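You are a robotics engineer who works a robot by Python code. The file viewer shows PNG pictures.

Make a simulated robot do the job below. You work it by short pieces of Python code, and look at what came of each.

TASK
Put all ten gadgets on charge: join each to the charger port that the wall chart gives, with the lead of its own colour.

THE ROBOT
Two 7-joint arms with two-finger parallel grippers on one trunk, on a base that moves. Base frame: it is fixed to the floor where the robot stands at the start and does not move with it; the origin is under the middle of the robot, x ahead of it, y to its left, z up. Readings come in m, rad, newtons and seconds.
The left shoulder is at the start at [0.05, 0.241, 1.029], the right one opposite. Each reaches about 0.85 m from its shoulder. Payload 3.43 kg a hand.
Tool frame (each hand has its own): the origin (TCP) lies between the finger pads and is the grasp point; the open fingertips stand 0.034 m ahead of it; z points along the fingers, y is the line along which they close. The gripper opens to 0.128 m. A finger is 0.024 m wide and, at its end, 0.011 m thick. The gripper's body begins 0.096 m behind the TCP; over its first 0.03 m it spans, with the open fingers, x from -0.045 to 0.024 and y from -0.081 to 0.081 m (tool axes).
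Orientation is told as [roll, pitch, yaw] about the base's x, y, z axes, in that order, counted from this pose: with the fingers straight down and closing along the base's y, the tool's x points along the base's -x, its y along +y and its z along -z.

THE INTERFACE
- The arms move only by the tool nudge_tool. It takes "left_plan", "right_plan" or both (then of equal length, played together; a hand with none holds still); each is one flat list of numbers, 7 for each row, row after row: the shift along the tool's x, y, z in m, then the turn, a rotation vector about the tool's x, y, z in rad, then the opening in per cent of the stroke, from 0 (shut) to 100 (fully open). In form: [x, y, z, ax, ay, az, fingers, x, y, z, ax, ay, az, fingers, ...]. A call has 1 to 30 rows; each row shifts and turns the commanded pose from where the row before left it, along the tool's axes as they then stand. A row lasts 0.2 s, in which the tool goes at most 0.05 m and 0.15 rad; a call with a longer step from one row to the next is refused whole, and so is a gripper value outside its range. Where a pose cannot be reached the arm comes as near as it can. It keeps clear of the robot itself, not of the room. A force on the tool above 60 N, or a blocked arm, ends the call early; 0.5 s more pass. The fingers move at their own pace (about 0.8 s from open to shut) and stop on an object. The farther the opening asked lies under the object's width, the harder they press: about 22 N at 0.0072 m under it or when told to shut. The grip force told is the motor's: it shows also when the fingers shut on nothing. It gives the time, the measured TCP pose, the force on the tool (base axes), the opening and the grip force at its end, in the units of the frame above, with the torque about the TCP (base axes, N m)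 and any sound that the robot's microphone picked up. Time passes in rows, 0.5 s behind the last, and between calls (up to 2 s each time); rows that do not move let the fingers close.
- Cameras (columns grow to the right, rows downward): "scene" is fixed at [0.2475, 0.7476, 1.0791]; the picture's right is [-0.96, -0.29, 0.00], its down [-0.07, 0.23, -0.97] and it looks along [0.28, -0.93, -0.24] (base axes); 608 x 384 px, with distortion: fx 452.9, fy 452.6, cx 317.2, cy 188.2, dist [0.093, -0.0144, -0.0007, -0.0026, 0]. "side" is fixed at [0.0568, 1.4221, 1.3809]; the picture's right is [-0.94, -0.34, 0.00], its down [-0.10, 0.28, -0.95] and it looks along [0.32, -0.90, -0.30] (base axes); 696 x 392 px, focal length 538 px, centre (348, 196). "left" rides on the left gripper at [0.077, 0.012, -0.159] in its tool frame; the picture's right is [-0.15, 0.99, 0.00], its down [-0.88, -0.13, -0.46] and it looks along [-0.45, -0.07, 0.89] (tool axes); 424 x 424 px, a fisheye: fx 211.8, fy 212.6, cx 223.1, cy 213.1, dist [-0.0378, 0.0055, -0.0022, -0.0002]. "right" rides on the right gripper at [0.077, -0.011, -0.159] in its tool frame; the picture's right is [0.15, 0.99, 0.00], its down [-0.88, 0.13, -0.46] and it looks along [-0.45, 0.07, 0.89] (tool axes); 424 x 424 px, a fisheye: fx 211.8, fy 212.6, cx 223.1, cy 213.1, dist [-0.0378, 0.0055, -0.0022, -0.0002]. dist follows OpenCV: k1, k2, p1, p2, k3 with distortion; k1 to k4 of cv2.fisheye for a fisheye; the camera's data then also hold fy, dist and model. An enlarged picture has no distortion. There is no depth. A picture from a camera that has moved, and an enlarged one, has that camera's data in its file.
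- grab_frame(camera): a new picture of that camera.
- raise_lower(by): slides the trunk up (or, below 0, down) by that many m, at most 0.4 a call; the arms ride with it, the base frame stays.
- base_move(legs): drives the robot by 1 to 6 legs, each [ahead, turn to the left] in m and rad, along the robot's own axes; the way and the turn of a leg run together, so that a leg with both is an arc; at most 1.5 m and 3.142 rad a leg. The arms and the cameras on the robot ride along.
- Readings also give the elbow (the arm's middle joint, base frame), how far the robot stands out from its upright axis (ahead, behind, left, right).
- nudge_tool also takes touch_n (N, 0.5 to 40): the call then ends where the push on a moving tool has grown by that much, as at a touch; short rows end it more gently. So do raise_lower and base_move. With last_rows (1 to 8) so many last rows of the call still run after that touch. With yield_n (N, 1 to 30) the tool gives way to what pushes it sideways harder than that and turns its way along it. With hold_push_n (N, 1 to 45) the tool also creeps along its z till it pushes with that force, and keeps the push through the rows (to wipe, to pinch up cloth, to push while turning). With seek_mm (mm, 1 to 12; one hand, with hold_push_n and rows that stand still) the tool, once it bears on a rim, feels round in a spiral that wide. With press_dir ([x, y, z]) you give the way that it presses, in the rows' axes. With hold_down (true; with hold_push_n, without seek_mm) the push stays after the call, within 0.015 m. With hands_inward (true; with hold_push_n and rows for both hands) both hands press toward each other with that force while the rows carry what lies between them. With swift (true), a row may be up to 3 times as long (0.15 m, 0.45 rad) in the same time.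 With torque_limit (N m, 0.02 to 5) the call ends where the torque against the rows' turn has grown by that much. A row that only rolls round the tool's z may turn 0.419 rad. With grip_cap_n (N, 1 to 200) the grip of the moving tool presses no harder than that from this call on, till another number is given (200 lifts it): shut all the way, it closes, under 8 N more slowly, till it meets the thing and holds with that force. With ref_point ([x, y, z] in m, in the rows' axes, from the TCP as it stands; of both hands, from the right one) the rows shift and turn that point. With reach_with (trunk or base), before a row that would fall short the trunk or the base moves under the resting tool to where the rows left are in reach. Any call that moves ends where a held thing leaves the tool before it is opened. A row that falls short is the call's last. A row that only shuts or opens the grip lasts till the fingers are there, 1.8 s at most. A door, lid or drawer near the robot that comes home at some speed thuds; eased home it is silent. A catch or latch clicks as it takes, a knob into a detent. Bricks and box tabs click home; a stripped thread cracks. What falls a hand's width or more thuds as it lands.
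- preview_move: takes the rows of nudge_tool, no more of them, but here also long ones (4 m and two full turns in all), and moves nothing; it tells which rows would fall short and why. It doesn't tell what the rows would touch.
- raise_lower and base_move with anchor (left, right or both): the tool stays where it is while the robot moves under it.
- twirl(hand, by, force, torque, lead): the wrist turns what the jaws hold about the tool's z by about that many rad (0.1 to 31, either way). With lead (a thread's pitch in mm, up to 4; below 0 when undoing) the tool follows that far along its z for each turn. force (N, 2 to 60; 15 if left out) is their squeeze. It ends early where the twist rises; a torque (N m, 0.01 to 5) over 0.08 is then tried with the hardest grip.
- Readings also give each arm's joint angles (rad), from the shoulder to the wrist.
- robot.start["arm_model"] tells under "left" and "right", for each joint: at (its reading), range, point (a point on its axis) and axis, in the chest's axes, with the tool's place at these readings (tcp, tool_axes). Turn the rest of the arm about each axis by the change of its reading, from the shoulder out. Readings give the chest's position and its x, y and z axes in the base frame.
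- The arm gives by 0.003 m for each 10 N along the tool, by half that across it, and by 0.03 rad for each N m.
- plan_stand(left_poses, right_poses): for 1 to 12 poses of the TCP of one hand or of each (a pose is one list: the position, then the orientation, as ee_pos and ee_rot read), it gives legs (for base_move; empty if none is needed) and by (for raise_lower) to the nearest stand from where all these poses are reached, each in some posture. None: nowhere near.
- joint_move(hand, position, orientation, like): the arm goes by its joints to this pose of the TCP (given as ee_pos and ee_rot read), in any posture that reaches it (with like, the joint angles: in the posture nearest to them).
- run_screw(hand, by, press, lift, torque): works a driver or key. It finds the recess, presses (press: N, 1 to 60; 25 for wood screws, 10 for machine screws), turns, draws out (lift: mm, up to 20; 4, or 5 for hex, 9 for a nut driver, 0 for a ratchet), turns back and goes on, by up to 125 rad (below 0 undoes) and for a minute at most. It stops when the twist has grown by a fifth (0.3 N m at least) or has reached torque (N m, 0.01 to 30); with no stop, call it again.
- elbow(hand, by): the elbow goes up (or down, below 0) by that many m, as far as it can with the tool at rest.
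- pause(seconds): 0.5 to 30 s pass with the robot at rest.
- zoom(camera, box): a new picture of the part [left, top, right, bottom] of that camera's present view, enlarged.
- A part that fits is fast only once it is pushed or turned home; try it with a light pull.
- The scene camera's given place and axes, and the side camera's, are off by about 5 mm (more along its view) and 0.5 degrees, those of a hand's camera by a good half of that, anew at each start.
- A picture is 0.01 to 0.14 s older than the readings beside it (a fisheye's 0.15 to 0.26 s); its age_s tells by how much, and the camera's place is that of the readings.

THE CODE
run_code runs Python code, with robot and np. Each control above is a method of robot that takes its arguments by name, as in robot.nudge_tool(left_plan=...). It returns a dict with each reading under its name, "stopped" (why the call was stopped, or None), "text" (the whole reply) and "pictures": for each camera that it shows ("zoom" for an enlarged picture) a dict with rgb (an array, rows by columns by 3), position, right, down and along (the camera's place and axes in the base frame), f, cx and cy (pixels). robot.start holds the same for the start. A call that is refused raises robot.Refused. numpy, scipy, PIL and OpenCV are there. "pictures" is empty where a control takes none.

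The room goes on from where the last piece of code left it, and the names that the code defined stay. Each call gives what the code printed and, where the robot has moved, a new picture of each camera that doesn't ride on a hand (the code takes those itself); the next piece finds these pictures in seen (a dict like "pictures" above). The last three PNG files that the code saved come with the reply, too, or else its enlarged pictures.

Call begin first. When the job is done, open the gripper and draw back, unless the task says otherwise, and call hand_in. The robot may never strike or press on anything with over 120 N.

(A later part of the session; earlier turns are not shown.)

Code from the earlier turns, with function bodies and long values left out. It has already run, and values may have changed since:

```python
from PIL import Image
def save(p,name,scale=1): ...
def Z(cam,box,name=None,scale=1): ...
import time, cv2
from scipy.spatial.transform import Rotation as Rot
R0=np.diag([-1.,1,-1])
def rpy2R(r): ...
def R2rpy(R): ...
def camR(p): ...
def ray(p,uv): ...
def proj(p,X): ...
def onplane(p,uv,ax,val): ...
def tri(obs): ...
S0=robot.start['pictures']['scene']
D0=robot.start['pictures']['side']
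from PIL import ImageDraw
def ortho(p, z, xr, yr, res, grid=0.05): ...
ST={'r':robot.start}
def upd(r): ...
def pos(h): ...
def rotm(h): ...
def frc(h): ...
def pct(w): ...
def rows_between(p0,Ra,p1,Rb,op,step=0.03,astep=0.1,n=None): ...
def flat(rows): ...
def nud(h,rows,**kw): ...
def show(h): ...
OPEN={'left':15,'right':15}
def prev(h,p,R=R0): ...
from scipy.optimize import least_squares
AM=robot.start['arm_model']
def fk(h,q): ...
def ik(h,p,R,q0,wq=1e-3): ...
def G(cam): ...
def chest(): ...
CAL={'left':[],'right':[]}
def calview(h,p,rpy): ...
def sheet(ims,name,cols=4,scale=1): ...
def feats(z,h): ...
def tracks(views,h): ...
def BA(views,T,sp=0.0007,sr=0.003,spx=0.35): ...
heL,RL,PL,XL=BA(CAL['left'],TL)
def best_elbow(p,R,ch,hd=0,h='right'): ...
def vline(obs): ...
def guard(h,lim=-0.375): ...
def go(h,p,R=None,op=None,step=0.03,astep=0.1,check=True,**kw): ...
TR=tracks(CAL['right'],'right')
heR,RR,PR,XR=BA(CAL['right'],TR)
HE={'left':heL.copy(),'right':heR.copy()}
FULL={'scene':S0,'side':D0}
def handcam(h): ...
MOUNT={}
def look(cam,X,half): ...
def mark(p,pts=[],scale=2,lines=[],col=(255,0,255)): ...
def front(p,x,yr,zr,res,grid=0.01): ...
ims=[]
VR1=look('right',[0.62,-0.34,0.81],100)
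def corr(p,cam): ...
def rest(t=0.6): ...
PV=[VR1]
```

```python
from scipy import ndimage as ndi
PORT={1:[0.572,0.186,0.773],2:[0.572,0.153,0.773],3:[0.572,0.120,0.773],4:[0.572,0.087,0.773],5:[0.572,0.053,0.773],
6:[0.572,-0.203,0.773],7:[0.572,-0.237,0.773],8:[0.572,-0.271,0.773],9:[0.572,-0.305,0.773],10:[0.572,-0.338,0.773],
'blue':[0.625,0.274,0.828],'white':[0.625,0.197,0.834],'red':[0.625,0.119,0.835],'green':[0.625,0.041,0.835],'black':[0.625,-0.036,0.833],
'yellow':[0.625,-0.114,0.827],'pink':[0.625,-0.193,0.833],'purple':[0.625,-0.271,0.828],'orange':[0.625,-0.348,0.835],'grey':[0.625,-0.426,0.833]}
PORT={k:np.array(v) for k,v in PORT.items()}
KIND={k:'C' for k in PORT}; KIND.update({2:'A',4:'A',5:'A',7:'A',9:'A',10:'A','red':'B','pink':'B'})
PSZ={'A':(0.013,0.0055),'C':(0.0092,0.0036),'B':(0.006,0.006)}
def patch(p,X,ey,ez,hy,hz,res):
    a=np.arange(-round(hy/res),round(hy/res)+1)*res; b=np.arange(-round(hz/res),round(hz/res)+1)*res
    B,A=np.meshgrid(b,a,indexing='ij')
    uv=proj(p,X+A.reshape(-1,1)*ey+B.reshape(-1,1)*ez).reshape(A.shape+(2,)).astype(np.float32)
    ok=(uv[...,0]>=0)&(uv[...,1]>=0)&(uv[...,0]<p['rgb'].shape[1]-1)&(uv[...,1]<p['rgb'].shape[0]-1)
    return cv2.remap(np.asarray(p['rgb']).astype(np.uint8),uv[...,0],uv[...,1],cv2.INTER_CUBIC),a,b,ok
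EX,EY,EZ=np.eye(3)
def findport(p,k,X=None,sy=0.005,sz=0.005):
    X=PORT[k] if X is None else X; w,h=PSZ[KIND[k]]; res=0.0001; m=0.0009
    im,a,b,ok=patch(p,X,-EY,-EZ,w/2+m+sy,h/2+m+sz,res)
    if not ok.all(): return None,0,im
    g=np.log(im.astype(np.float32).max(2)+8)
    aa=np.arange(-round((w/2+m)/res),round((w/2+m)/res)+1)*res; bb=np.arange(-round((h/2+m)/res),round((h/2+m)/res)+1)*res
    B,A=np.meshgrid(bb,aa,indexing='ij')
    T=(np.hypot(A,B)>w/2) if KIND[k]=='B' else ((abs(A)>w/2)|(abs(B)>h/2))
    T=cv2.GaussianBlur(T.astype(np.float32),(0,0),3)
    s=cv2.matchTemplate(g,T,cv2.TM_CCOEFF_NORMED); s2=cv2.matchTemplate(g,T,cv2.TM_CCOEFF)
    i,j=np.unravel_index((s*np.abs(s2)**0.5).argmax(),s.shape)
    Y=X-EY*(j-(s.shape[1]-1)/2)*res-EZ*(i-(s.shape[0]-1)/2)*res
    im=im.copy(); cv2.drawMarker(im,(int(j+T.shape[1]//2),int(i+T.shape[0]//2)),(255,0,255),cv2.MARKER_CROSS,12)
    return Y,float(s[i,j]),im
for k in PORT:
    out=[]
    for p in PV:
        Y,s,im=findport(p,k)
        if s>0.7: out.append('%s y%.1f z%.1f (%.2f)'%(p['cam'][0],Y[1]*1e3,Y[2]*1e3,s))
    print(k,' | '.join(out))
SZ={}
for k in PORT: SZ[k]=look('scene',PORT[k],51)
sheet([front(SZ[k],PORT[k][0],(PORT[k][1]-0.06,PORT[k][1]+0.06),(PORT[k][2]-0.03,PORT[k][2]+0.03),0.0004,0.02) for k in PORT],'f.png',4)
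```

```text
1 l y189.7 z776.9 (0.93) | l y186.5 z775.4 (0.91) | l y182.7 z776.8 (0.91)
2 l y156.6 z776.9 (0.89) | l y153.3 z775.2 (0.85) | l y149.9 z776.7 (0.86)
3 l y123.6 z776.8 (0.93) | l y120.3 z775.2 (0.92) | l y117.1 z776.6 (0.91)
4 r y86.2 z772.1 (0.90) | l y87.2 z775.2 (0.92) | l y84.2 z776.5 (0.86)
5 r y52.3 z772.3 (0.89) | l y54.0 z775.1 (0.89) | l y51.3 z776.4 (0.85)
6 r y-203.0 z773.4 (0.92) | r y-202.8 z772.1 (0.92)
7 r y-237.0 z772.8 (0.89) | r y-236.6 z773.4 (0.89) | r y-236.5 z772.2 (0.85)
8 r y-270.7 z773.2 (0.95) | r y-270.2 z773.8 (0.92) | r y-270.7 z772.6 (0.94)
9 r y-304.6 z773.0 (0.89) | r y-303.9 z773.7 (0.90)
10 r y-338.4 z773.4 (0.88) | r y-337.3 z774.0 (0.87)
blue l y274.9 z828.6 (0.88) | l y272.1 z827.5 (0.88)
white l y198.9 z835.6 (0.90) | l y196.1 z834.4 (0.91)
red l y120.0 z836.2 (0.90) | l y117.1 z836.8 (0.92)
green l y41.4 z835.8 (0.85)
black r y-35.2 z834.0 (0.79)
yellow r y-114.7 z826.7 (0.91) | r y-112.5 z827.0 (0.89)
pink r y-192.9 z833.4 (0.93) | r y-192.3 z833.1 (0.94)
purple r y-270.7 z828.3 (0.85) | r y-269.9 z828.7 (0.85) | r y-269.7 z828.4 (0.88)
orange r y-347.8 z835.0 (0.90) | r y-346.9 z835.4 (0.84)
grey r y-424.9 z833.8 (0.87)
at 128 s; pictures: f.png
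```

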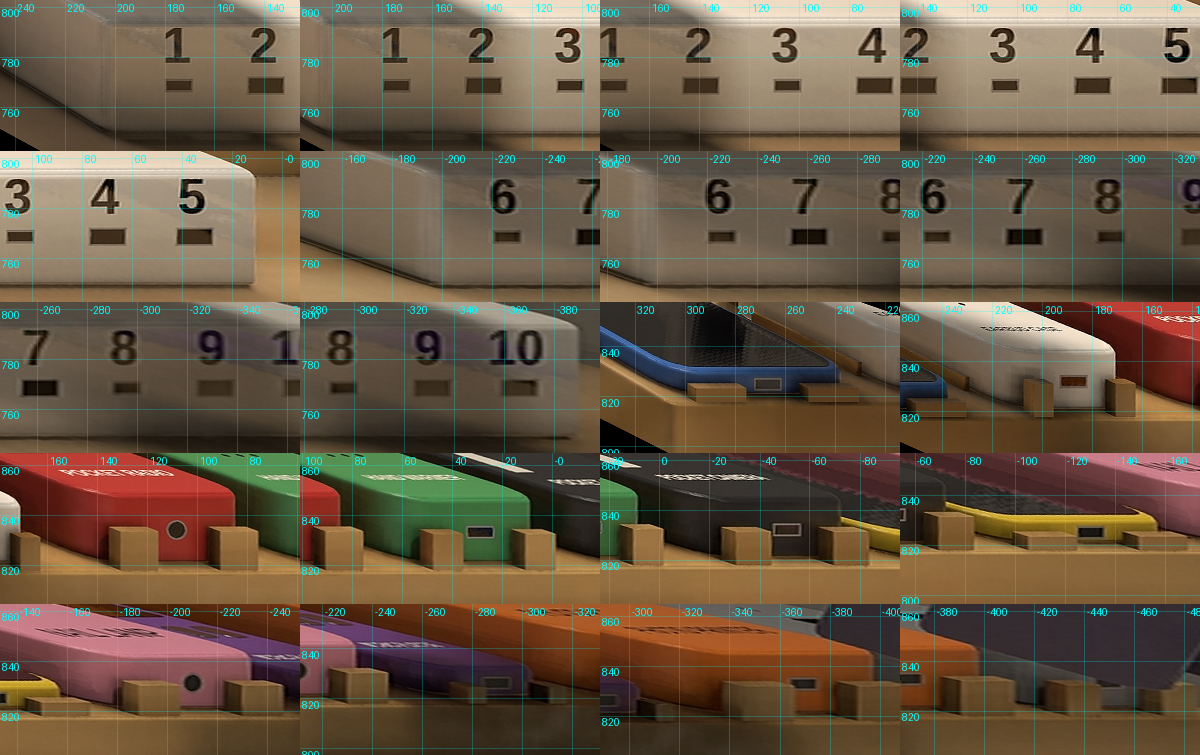

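```python
def uncorr(q):
    p=dict(q); cam=q['cam']; Rn=camR(q)@Rot.from_rotvec(HE[cam][:3]).as_matrix().T
    p['position']=q['position']-Rn@HE[cam][3:]; p['right'],p['down'],p['along']=Rn.T
    return p
RES={}
for h in ['left','right']:
    V=[uncorr(corr_) for corr_ in PV if corr_['cam']==h]
    V=CAL[h]+V
    T=tracks(V,h)
    VC=[]
    for v in V:
        q=dict(v);Rn=camR(v);q['position']=v['position']+Rn@HE[h][3:];q['right'],q['down'],q['along']=(Rn@Rot.from_rotvec(HE[h][:3]).as_matrix()).T;VC.append(q)
    keys=[]
    for k in PORT:
        o=[]
        for i,q in enumerate(VC):
            Y,s,im=findport(q,k,sz=0.006 if i>=13 else 0.009)
            if s>0.72: o.append((i,proj(q,Y)))
        if len(o)>=2:
            X,e=tri([(VC[i],uv) for i,uv in o]); e=np.abs(e).max(1)
            o=[x for x,ee in zip(o,e) if ee<4]
            if len(o)>=2: keys.append((k,len(T),len(o))); T.append((X,o))
    he,RR_,PP_,XX=BA(V,T)
    RES[h]=(he,{k:XX[i] for k,i,n in keys})
    for k,i,n in keys: print(k,n,XX[i])
```

```text
rot [-0.0003 -0.0052 -0.0032] t [ 0.0032  0.0019 -0.0015] sd [0.0025 0.0023 0.0026 0.0009 0.0009 0.001 ] rms 0.2819357531097378
[[-0.6 -0.9  0.8 -0.9  0.3 -1.3]
 [ 0.1  0.9  0.4 -1.   0.4  0.6]
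 [ 0.4 -0.7  0.   0.5  0.1  0.1]
 [ 0.5  0.8 -0.2  0.7 -2.3  0.6]
 [ 0.1 -0.6  0.4 -0.3  0.7 -1. ]
 [-0.3 -0.4 -0.2 -0.3 -4.   0.3]
 [-0.1 -0.6 -0.4  1.4 -0.3  1.2]
 [ 0.1 -0.7  0.5  0.5  0.6 -0.9]
 [ 0.9  0.2  0.2  1.3  0.4  1.2]
 [ 0.7  1.5 -0.2  1.4  1.2  0.2]
 [ 0.5 -1.   0.6 -1.3  1.  -0.1]
 [-1.   0.6 -0.5 -0.5 -0.9 -0.7]
 [-0.   0.1 -0.9 -1.3  0.7 -1.6]
 [-0.3 -0.5 -0.9  0.7 -0.9  0.6]
 [-0.2  0.4  0.2 -1.3 -0.4 -0.4]
 [-0.9  0.9  0.3  0.8  1.6  1. ]]
1 10 [0.5748 0.1873 0.7709]
2 14 [0.5746 0.1532 0.7712]
3 12 [0.5747 0.1192 0.7709]
4 13 [0.5747 0.0849 0.7707]
5 11 [0.5746 0.051  0.7709]
blue 5 [0.6292 0.2754 0.8248]
white 12 [0.6289 0.197  0.8322]
red 15 [0.6288 0.119  0.8341]
green 6 [0.6286 0.0409 0.8332]
yellow 2 [ 0.6285 -0.1156  0.8248]
rot [-0.0003 -0.0028 -0.0016] t [ 0.0039  0.001  -0.    ] sd [0.0026 0.0021 0.0021 0.0008 0.0009 0.0008] rms 0.2956726163338205
[[ 0.9  0.4  0.6 -0.2 -0.7  1.6]
 [-1.2 -0.6 -0.2 -1.3  3.  -2.4]
 [-0.2 -0.2 -0.3  1.6  0.   0.5]
 [ 0.9 -0.5  0.  -1.4 -2.8 -1.4]
 [ 0.6 -0.1  0.2  0.3  2.7 -1.1]
 [-0.4  0.7 -0.4 -0.5  0.2 -0.2]
 [-0.4  0.7 -0.   0.9  0.6 -0.1]
 [ 0.1  0.3 -1.  -0.3  0.5  2. ]
 [-0.2 -0.1  0.2 -0.5 -0.7 -0.6]
 [-0.6 -1.2  0.9  0.7  1.7  0.1]
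 [ 0.   0.2  0.1  0.1  1.   1.8]
 [-0.1  0.8 -0.1 -0.2 -0.8  2. ]
 [ 0.2 -0.1 -0.7 -0.9 -1.6 -0.1]
 [ 0.3 -0.1  0.4 -0.   0.3 -1.3]
 [-0.4  0.1  0.4 -0.  -1.2 -0.1]
 [ 0.4  0.4 -0.   0.7 -1.1  0.6]
 [ 0.2 -0.7 -0.1 -0.4 -1.2 -1.2]]
4 2 [0.5719 0.0845 0.7723]
5 2 [0.5721 0.0509 0.7722]
6 8 [ 0.573  -0.2028  0.771 ]
7 13 [ 0.5732 -0.2368  0.7708]
8 5 [ 0.5733 -0.2708  0.7712]
9 5 [ 0.5734 -0.3048  0.7709]
10 4 [ 0.574  -0.339   0.7703]
yellow 6 [ 0.6273 -0.1143  0.8244]
pink 10 [ 0.6273 -0.1925  0.831 ]
purple 6 [ 0.6278 -0.2706  0.8257]
orange 6 [ 0.6276 -0.3486  0.8328]
grey 2 [ 0.6283 -0.4271  0.8307]
at 128 s; pictures: none, as the robot has not moved
```

```python
for h in ['left','right']: HE[h]=RES[h][0].copy()
for i in range(5):
    PORT[1+i]=np.array([0.574,0.1871-0.034*i,0.771]); PORT[6+i]=np.array([0.574,-0.2029-0.034*i,0.771])
GZ={'blue':0.8247,'white':0.8318,'red':0.8338,'green':0.8328,'black':0.8318,'yellow':0.8247,'pink':0.8313,'purple':0.8258,'orange':0.8328,'grey':0.831}
for i,k in enumerate(GZ): PORT[k]=np.array([0.628,0.2751-0.078*i,GZ[k]])
obs=[]
for k in PORT:
    if k=='grey': continue
    y=PORT[k][1]; dy=-0.0105+ (y-0.187)*0.024; 
    Y,s,im=findport(SZ[k],k,PORT[k]+[0,dy,-0.002],sy=0.007,sz=0.004)
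    if s>0.55: obs.append((k,proj(SZ[k],Y)))
    print(k,np.round((Y-PORT[k])*1e3,1),round(s,2),end=' | ')
def scorr(p,x):
    q=dict(p);Rn=camR(p);q['position']=p['position']+Rn@x[3:];q['right'],q['down'],q['along']=(Rn@Rot.from_rotvec(x[:3]).as_matrix()).T;return q
f=lambda x: np.r_[np.concatenate([proj(scorr(SZ[k],x),PORT[k])-uv for k,uv in obs])/1.5,x[:3]/0.009,x[3:]/0.006]
s=least_squares(f,np.zeros(6),loss='soft_l1'); print(); print(s.x)
for (k,uv),e in zip(obs,s.fun[:-6].reshape(-1,2)*1.5): print(k,np.round(e,1),end=' ')
HE['scene']=s.x
SPORT={k:ray(scorr(SZ[k],s.x),uv) for k,uv in obs}
go('left',[0.53,0.22,0.86],op=100); rest()
P1=look('left',[0.51,0.22,0.755],60)
ortho(P1,0.757,(0.47,0.55),(0.14,0.30),0.000125,0.01).save('o.png')
```

```text
1 [  0.  -15.9  -4. ] 0.88 | 2 [  0.  -17.2  -4. ] 0.83 | 3 [  0.  -17.8  -4. ] 0.93 | 4 [  0.  -19.2  -4. ] 0.85 | 5 [  0.  -20.4  -3.9] 0.67 | 6 [  0.  -26.9  -4. ] 0.58 | 7 [  0.  -27.7  -4. ] 0.59 | 8 [  0.  -28.5  -4.2] 0.61 | 9 [  0.  -29.3  -4. ] 0.45 | 10 [  0.  -30.1  -3.6] 0.37 | blue [ 0.  -7.9 -5.8] 0.69 | white [  0.  -13.7  -1.3] 0.84 | red [  0.  -15.7  -1.3] 0.9 | green [  0.  -17.8  -1.2] 0.88 | black [  0.  -20.   -1.3] 0.84 | yellow [  0.  -22.1  -1.3] 0.92 | pink [  0.  -24.5  -1.7] 0.92 | purple [  0.  -26.8  -1.2] 0.9 | orange [  0.  -29.5  -1.5] 0.93 | 
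[-0.0011 -0.0006 -0.0018 -0.0084  0.0028  0.0041]
1 [-0.1  0.2] 2 [-0.6  0.7] 3 [0.1 0.1] 4 [-0.4  0.6] 5 [-0.4  1. ] 6 [ 1.  -0.5] 7 [ 1.2 -0.6] 8 [ 1.4 -1.2] blue [  8.  -24.1] white [-0.5  0.2] red [-0.4 -0. ] green [-0.3  0.4] black [-0.3  0.1] yellow [-0.3  0.6] pink [-0.4 -0.7] purple [-0.4  0.8] orange [-0.6 -0.1]
at 131 s; pictures: scene, side, o.png
```

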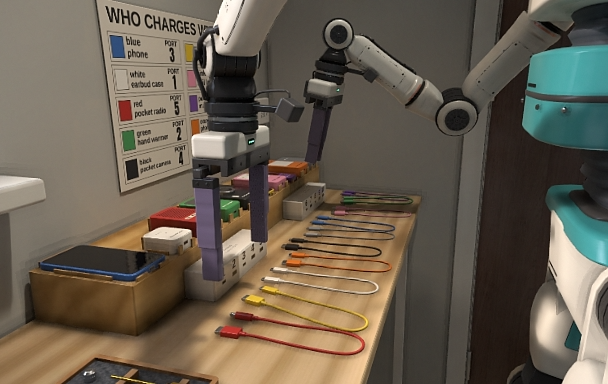

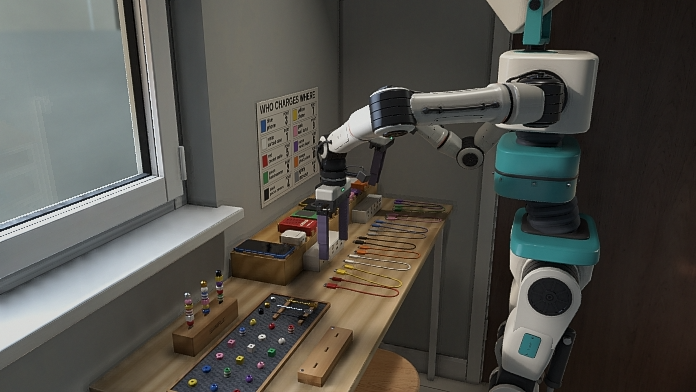

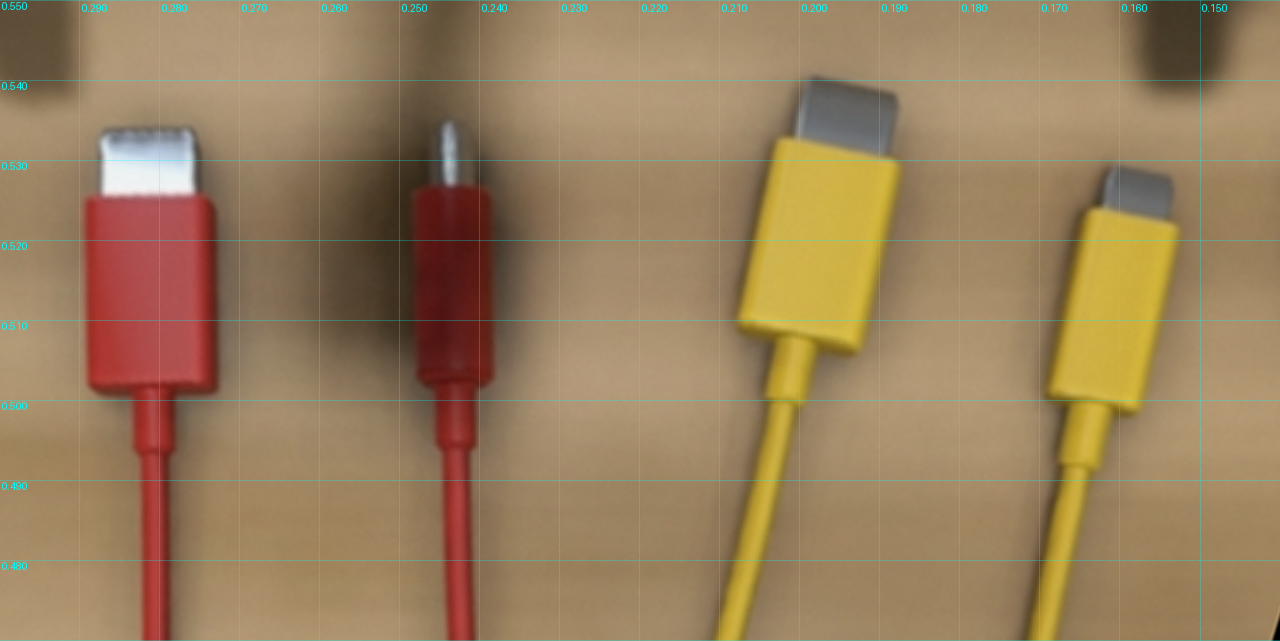

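```python
def RZ(a,pitch=0,roll=0): return rpy2R([roll,pitch,a])
go('left',[0.48,0.25,0.98],op=20)
go('right',[0.57,-0.1,0.90],op=20)
r=upd(robot.base_move(legs=[[-0.15,0]])); print(r['stopped'],r['robot x, y, heading'],r['chest position'])
go('right',[0.38,-0.03,0.88],RZ(-np.pi/2),op=25); show('right'); print(ST['r']['right_joint angles'])
rest()
P1=look('right',[0.38,0.0,0.75],110)
ortho(P1,0.752,(0.32,0.56),(-0.2,0.16),0.0003,0.02).save('o.png')
for y in [-0.2,-0.3,-0.4]:
    print(y,best_elbow(np.array([0.35,y,0.785]),RZ(-np.pi/2),chest()[0]),best_elbow(np.array([0.35,y,0.97]),RZ(-np.pi/2),chest()[0]))
```

```text
None [-0.1308, 0.0009, 0.002] [-0.1322, 0.0009, 1.226]
right p [ 0.379  -0.0295  0.8801] rpy [ 0.003  0.005 -1.573] F [-0.3 -0.1  1. ] w 0.032 g 0.0 elb [0.1346, -0.1707, 1.0121] stop None
[0.728, -0.199, -0.44, 1.257, 0.168, -1.984, 2.101]
-0.2 (array([ 0.062, -0.126,  0.976]), np.float64(0.0), array([ 0.46, -0.4 ,  0.35,  1.47, -0.52, -1.78,  1.28])) (array([ 0.151, -0.392,  1.088]), np.float64(0.0), array([ 0.98,  0.56, -0.8 ,  1.69,  1.09, -2.01,  2.4 ]))
-0.3 (array([ 0.101, -0.132,  1.   ]), np.float64(0.0), array([ 0.63, -0.4 ,  0.77,  1.46, -0.7 , -1.69,  0.93])) (array([ 0.112, -0.44 ,  1.088]), np.float64(0.0), array([ 0.88,  0.74, -0.63,  1.68,  1.08, -2.01,  2.16]))
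-0.4 (array([ 0.188, -0.158,  1.098]), np.float64(0.0), array([ 1.13, -0.33,  1.57,  1.33, -1.19, -1.34,  0.53])) (array([ 0.081, -0.466,  1.089]), np.float64(0.0), array([ 0.79,  0.84, -0.43,  1.56,  1.02, -2.01,  1.87]))
at 140 s; pictures: scene, side, o.png
```

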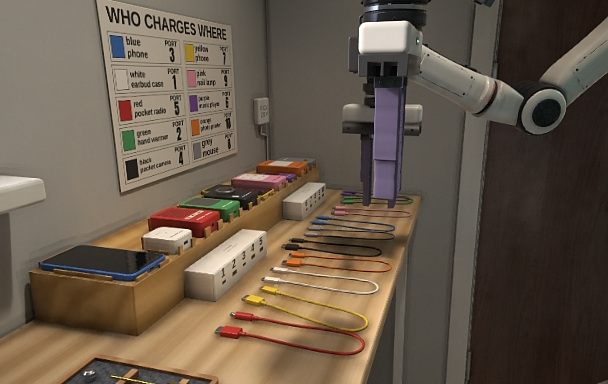

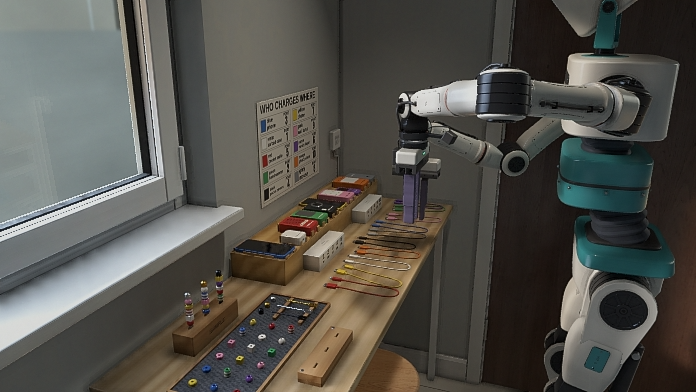

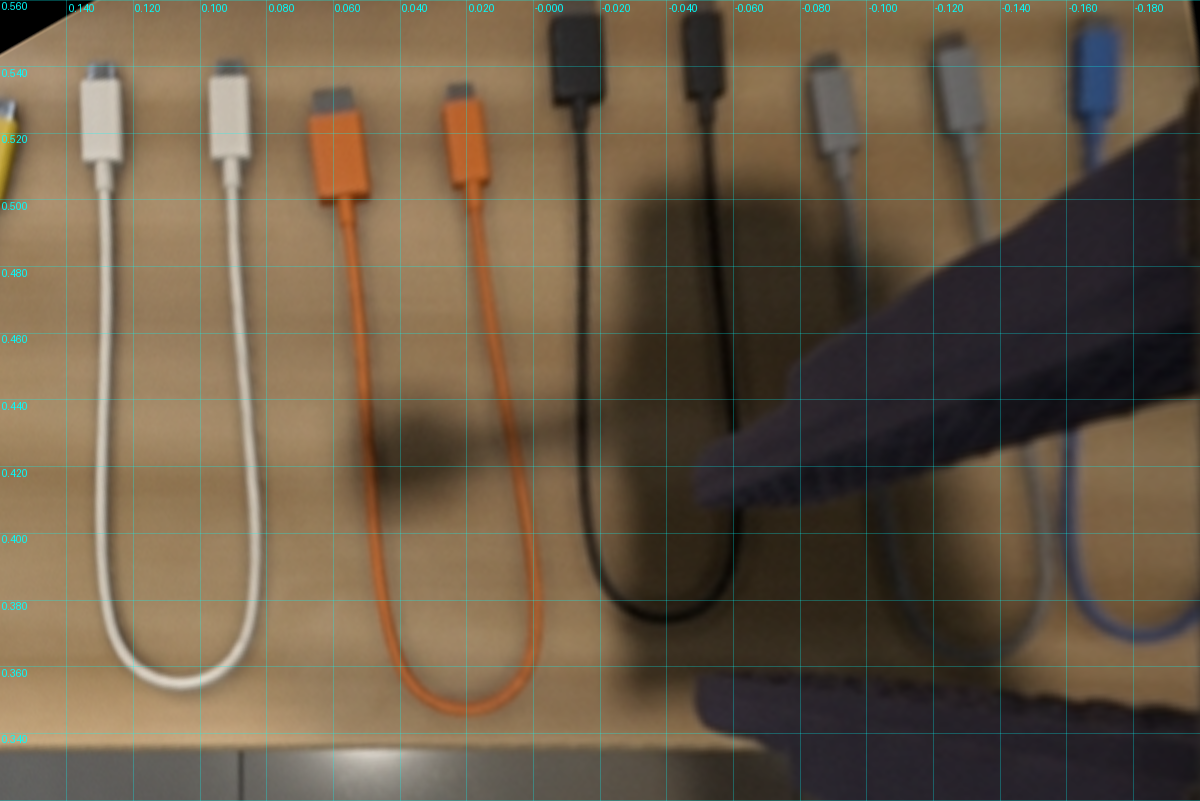

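```python
def rel(h,d,op=None,n=None,step=0.01,**kw):
    d=np.array(d,float); op=OPEN[h] if op is None else op
    if n is None: n=int(max(1,np.ceil(np.linalg.norm(d)/step)))
    v=rotm(h).T@d/n
    return nud(h,[list(v)+[0,0,0,op]]*n,**kw)
def grip(h,w,**kw):
    return nud(h,[[0,0,0,0,0,0,pct(w)]],**kw)
Ra=RZ(-np.pi/2)
go('right',[0.349,0.020,0.80],Ra,op=pct(0.016)); go('right',[0.349,0.020,0.792],Ra); show('right')
r=rel('right',[0,0,-0.014],step=0.001,touch_n=3); print(r['text'])
```

```text
right p [0.3523 0.0209 0.794 ] rpy [ 0.001 -0.01  -1.571] F [ 0.1 -0.1  0.2] w 0.0166 g 0.0 elb [0.1083, -0.1523, 0.996] stop None
clock: 145.0
left_ee_pos: [0.3255, 0.2496, 0.9771]
left_ee_rot: [-0.005, 0.002, 0.0]
left_force: [-0.1, 0.1, 0.3]
left_wrist_torque: [-0.02, 0.02, -0.02]
left_gripper_width: 0.0254
left_grip_force: 0.1
left_joint angles: [1.799, 0.876, -1.909, 1.81, 1.681, -1.377, 0.892]
left_elbow: [0.125, 0.469, 1.2691]
right_ee_pos: [0.3516, 0.0231, 0.7845]
right_ee_rot: [0.001, -0.008, -1.571]
right_force: [0.1, -0.1, 0.5]
right_wrist_torque: [0.01, 0.03, -0.01]
right_gripper_width: 0.0166
right_grip_force: 0.1
right_joint angles: [0.632, -0.257, -0.578, 1.056, 0.147, -1.719, 2.206]
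right_elbow: [0.1086, -0.1513, 0.9942]
right joints allow a turn about the tool's z of: [0.349, -5.585]
trunk travel left (down, up): [-0.397, 0.004]
robot x, y, heading: [-0.1313, 0.0009, 0.002]
stands out: [0.548, 0.28, 0.537, 0.303]
chest position: [-0.1324, 0.0009, 1.2263]
chest axes: [[1.0, 0.0035, 0.0], [-0.0035, 1.0, 0.0], [0.0, 0.0, 1.0]]
stops so far: 1
stopped in row 13 (right hand): the force on the tool changed by as much as was asked; the commanded pose now lies on the row's line, as far along as the tool got
at 145 s; pictures: scene, side
```

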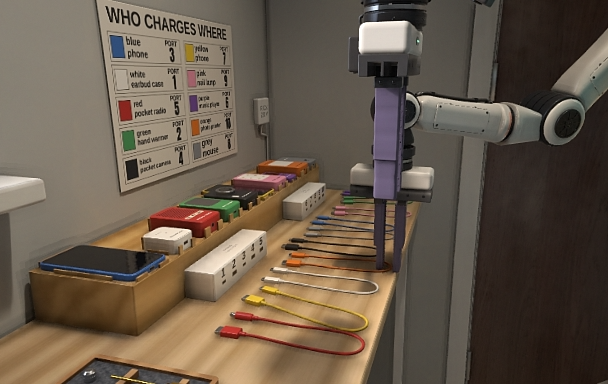

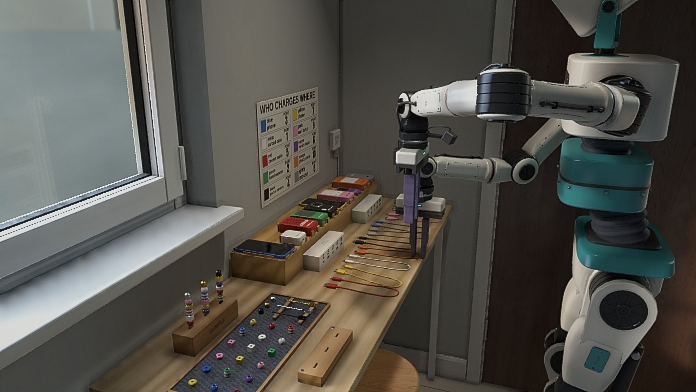

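```python
def tip(h,v=(0,0,0)): return pos(h)+rotm(h)@(np.array([0,0,0.034])+v)
rel('right',[0,0,0.0003]); show('right')
grip('right',0); show('right')
a=look('right',tip('right'),50)
rel('right',[0.005,0,0.06]); show('right')
b=look('scene',[0.43,0.02,0.78],70)
sheet([a,b],'f.png',2,1.3)
```

```text
right p [0.3514 0.0231 0.7845] rpy [ 0.003 -0.01  -1.571] F [-0.7  0.3  1.4] w 0.0166 g 0.0 elb [0.1137, -0.1537, 0.9973] stop None
right p [0.3514 0.0232 0.7845] rpy [ 0.003 -0.008 -1.571] F [0.1 0.5 0.1] w 0.0029 g 22.3 elb [0.1101, -0.1572, 0.9984] stop None
right p [0.354  0.0225 0.8443] rpy [ 0.001 -0.01  -1.571] F [ 0.1 -0.1 -0.7] w 0.0029 g 21.4 elb [0.1357, -0.1742, 1.0155] stop None
at 148 s; pictures: scene, side, f.png
```

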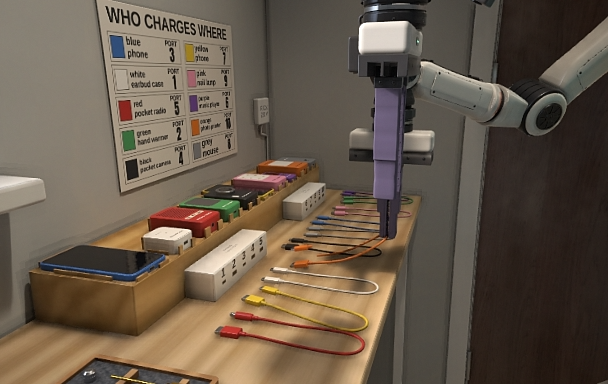

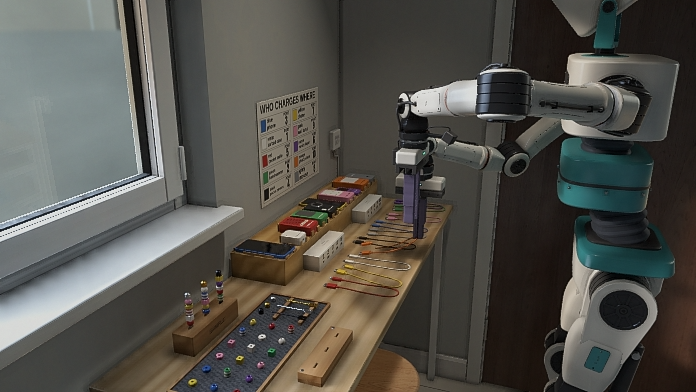

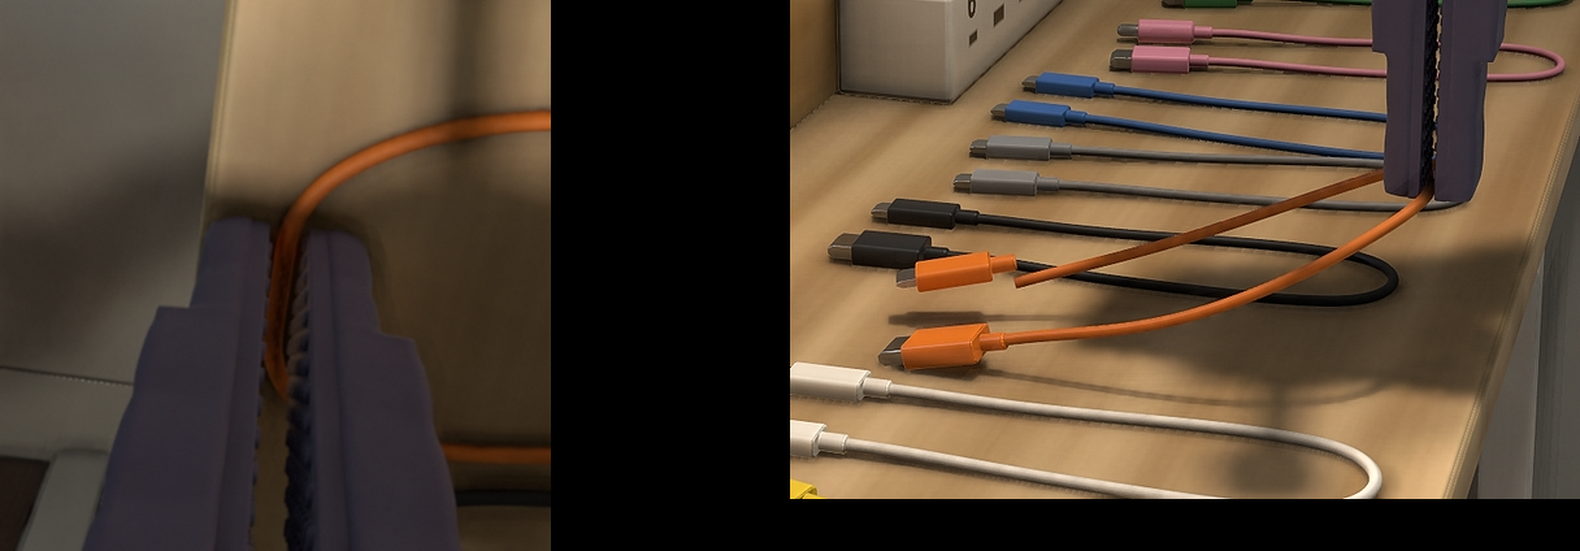

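```python
ims=[]
for k in range(2):
    rest(1.0); ims.append(look('scene',[0.43,0.02,0.78],70))
rel('right',[0.02,0,0.05]); rest(1.0); ims.append(look('scene',[0.43,0.02,0.80],90))
rel('right',[0.03,0,0.05]); rest(1.0); ims.append(look('scene',[0.43,0.02,0.83],110)); show('right')
sheet(ims,'f.png',2)
```

```text
right p [0.4074 0.022  0.9441] rpy [ 0.001 -0.01  -1.571] F [0.  0.1 0.5] w 0.0029 g 22.0 elb [0.1955, -0.1717, 1.0987] stop None
at 156 s; pictures: scene, side, f.png
```

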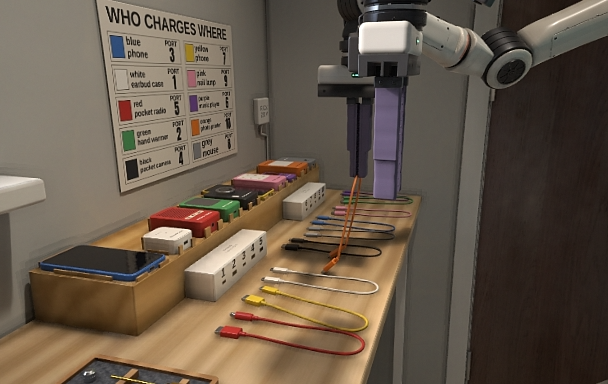

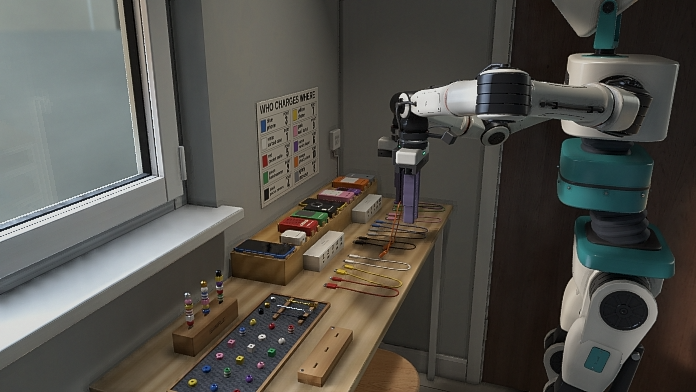

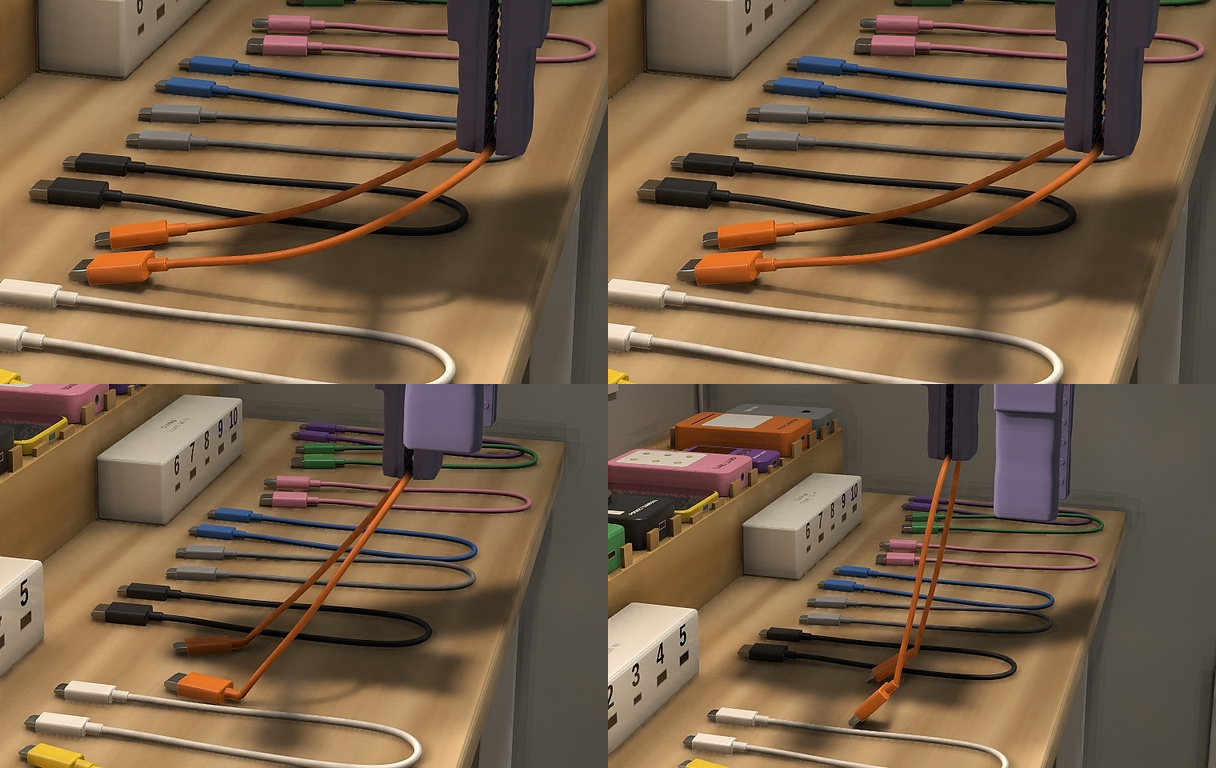

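```python
P1=look('right',[0.44,0.03,0.75],70)
a=ortho(P1,0.755,(0.36,0.56),(-0.1,0.15),0.0003,0.02)
b=look('scene',[0.44,0.03,0.77],51)
a.save('o.png'); save(b,'z.png',1.5)
```

```text
at 156 s; pictures: o.png, z.png
```

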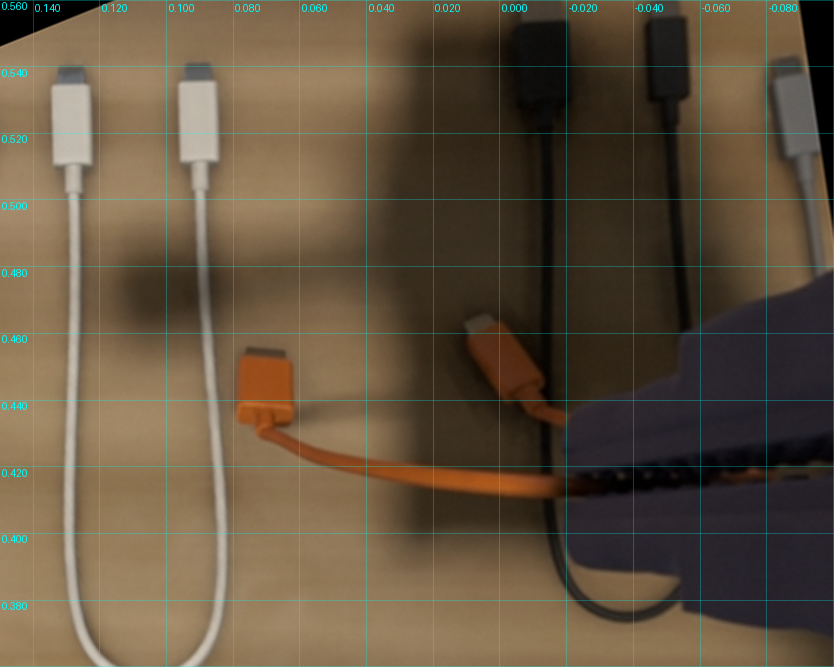

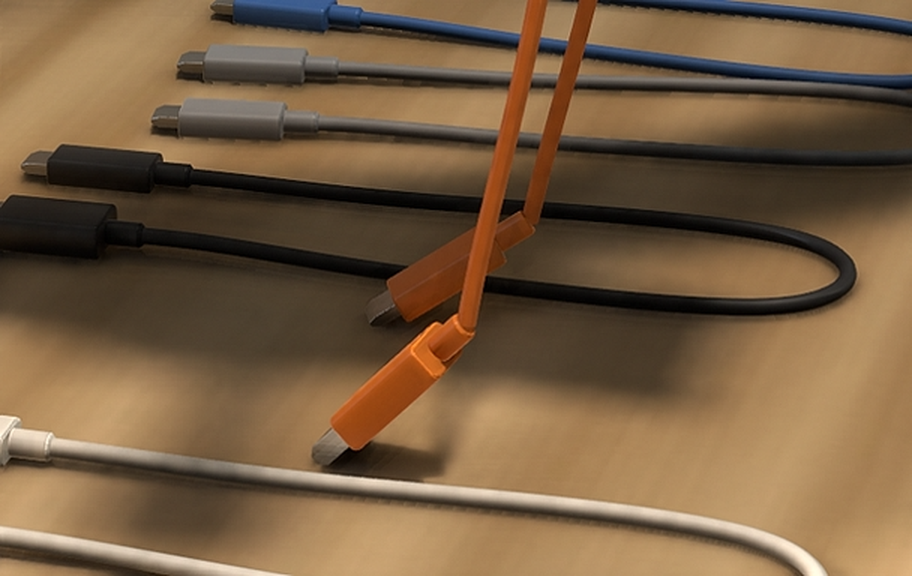

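```python
for p in [(0.385,0.034,0.922),(0.36,0.04,0.893),(0.32,0.04,0.85),(0.292,0.04,0.805),(0.287,0.04,0.788)]:
    go('right',p,Ra,step=0.008)
grip('right',0.016); rel('right',[0,0,0.03]); go('right',[0.42,0.0,0.88],R0,op=60); rest()
P1=look('right',[0.42,0.03,0.75],100)
a=ortho(P1,0.755,(0.26,0.56),(-0.12,0.18),0.0004,0.02); a.save('o.png')
```

```text
at 170 s; pictures: scene, side, o.png
```

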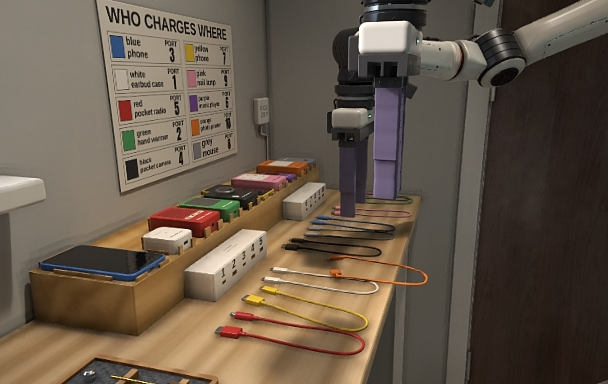

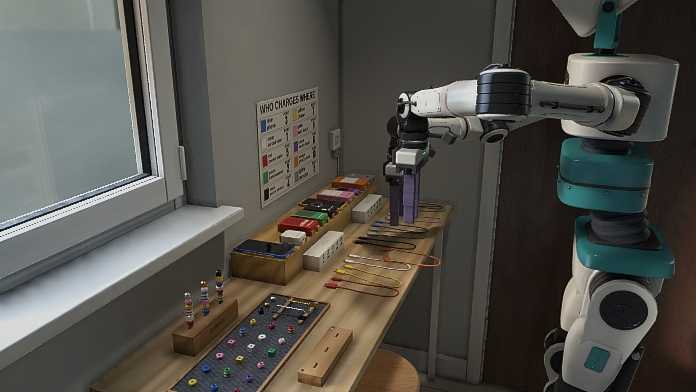

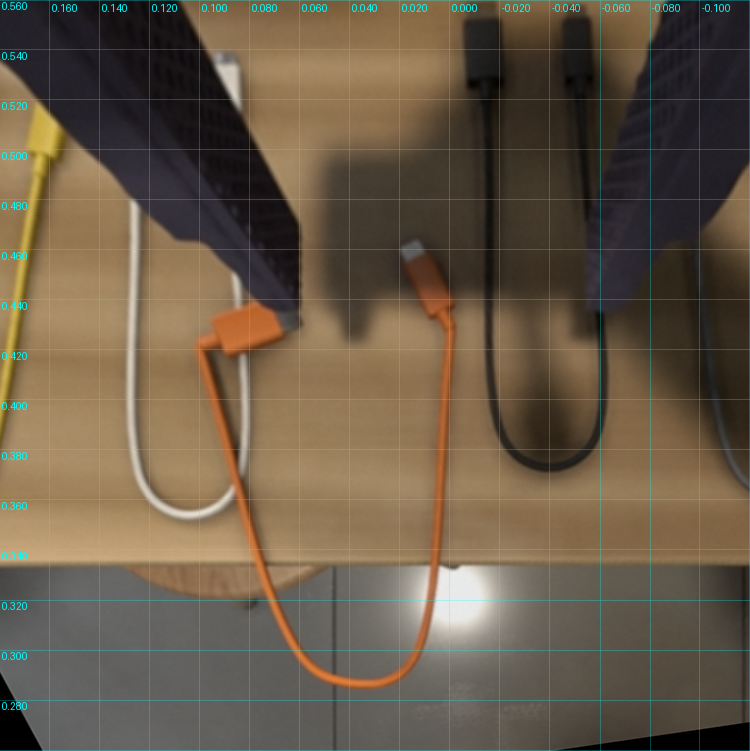

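```python
def family(p,R,ch,hd,h='right',n=25):
    Rb=Rot.from_euler('z',hd).as_matrix(); rg=np.array(AM[h]['range']); out=[]
    for j3 in [-2.5,-2.0,-1.5,-1.0,-0.5,0.0]:
        def f(q):
            a,b,pts=fk(h,q)
            return np.r_[Rb@a+ch-p,0.3*Rot.from_matrix((Rb@b).T@R).as_rotvec(),0.05*(q[2]-j3)]
        q0=np.array([1.5,0.4,j3,1.3,-j3,-1.5,1.2])
        s=least_squares(f,np.clip(q0,rg[:,0]+1e-3,rg[:,1]-1e-3),bounds=(rg[:,0],rg[:,1]))
        if np.linalg.norm(s.fun)<2e-3: out.append((np.round(s.x,1),np.round(Rb@fk(h,s.x)[2][3]+ch,2)))
    return out
for p in [[0.608,0.275,0.86],[0.554,0.187,0.80],[0.5,0.2,0.785],[0.43,0.02,0.785],[0.585,-0.1,0.785],[0.5,-0.35,0.785],[0.608,-0.425,0.86]]:
    print(p)
    for q,e in family(np.array(p),R0,np.array([-0.03,0,1.13]),0.7): print('   ',q,e)
```

```text
[0.608, 0.275, 0.86]
[0.554, 0.187, 0.8]
    [ 1.9  0.4 -2.5  1.2  2.2 -1.   1.2] [ 0.45 -0.04  1.2 ]
    [ 1.6  0.5 -2.   1.2  1.8 -1.2  1.3] [ 0.47 -0.08  1.14]
    [ 1.4  0.6 -1.5  1.2  1.4 -1.5  1.3] [ 0.46 -0.1   1.07]
    [ 1.1  0.5 -1.   1.2  1.1 -1.7  1.2] [ 0.44 -0.09  1.01]
    [ 0.9  0.3 -0.5  1.2  0.6 -1.9  1.1] [ 0.4  -0.06  0.95]
    [ 0.8 -0.  -0.   1.2 -0.  -2.   0.7] [0.34 0.   0.93]
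[0.5, 0.2, 0.785]
    [ 1.9  0.3 -2.5  1.4  2.1 -0.9  1.4] [ 0.44 -0.03  1.2 ]
    [ 1.6  0.5 -2.   1.4  1.7 -1.2  1.5] [ 0.46 -0.08  1.13]
    [ 1.3  0.6 -1.5  1.4  1.4 -1.5  1.5] [ 0.46 -0.1   1.06]
    [ 1.   0.5 -1.   1.4  1.  -1.7  1.4] [ 0.43 -0.09  0.99]
    [ 0.8  0.2 -0.5  1.4  0.5 -2.   1.2] [ 0.38 -0.06  0.92]
[0.43, 0.02, 0.785]
    [ 2.   0.9 -2.5  2.1  1.5 -1.   1.8] [ 0.46 -0.22  1.19]
    [ 1.6  1.1 -2.   2.1  1.4 -1.2  1.7] [ 0.45 -0.26  1.13]
    [ 1.2  1.1 -1.5  2.1  1.3 -1.4  1.7] [ 0.44 -0.28  1.08]
    [ 0.8  1.1 -1.   2.1  1.2 -1.6  1.6] [ 0.42 -0.28  1.02]
    [ 0.4  0.9 -0.5  2.1  1.  -1.9  1.5] [ 0.38 -0.27  0.94]
[0.585, -0.1, 0.785]
    [ 2.   1.3 -2.5  1.7  1.7 -1.1  1. ] [ 0.43 -0.31  1.16]
    [ 1.6  1.4 -2.   1.7  1.5 -1.2  1. ] [ 0.42 -0.33  1.13]
    [ 1.2  1.4 -1.5  1.7  1.5 -1.3  1. ] [ 0.41 -0.33  1.1 ]
    [ 0.8  1.3 -1.   1.7  1.4 -1.4  1. ] [ 0.41 -0.34  1.08]
    [ 0.4  1.2 -0.5  1.7  1.3 -1.5  1. ] [ 0.4  -0.33  1.04]
    [ 0.2  0.9 -0.   1.7  0.9 -1.9  0.8] [ 0.37 -0.29  0.94]
[0.5, -0.35, 0.785]
    [ 1.8  2.1 -2.   1.8  1.4 -1.3  0.4] [ 0.23 -0.45  1.09]
    [ 0.7  2.  -1.5  1.8  1.8 -0.8  0.4] [ 0.29 -0.42  1.22]
[0.608, -0.425, 0.86]
    [ 2.2  1.9 -2.   1.2  1.3 -1.7  0.1] [ 0.31 -0.42  1.07]
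    [ 1.2  1.8 -1.5  1.2  1.7 -1.4  0.1] [ 0.31 -0.42  1.15]
    [ 0.1  2.  -1.   1.2  2.4 -1.  -0.1] [ 0.35 -0.37  1.24]
at 170 s; pictures: none, as the robot has not moved
```

```python
go('right',[0.40,-0.12,0.95],R0,op=20)
def stance(x,hd):
    c,Rc=chest(); h0=np.arctan2(Rc[1,0],Rc[0,0])
    if abs(x-c[0])>0.008:
        if abs(h0)>0.05:
            r=upd(robot.base_move(legs=[[0,float(-h0/1.02)]])); h0=r['robot x, y, heading'][2]
            if r['stopped']: raise RuntimeError(r['stopped'])
        r=upd(robot.base_move(legs=[[float(x-chest()[0][0]),0]]))
        if r['stopped']: raise RuntimeError(r['stopped'])
    c,Rc=chest(); h0=np.arctan2(Rc[1,0],Rc[0,0])
    if abs(hd-h0)>0.03:
        r=upd(robot.base_move(legs=[[0,float((hd-h0)/1.02)]]))
        if r['stopped']: raise RuntimeError(r['stopped'])
    print('stance',ST['r']['robot x, y, heading'],ST['r']['chest position'])
stance(-0.04,0.5); show('right'); show('left')
go('right',[0.47,0.05,0.90],R0)
r=upd(robot.raise_lower(by=-0.09,anchor='both')); print(r['stopped']); show('right'); print(r['right_joint angles'])
```

```text
stance [-0.044, 0.0021, 0.488] [-0.0432, -0.0, 1.2249]
right p [0.4816 0.1417 0.9501] rpy [0.001 0.    0.487] F [0.5 0.2 0.3] w 0.0254 g 0.1 elb [0.4005, -0.1396, 1.1148] stop None
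left p [0.2442 0.4333 0.9763] rpy [-0.007  0.001  0.484] F [-0.2 -1.   0.6] w 0.0254 g 0.1 elb [-0.0348, 0.5345, 1.2674] stop None
None
right p [0.4721 0.0487 0.9009] rpy [ 0.002 -0.002  0.001] F [-0.2  0.4  0.4] w 0.0254 g 0.1 elb [0.4066, -0.2241, 1.0338] stop None
[1.119, 0.634, -0.949, 1.726, 1.243, -1.941, 1.405]
at 178 s; pictures: scene, side
```

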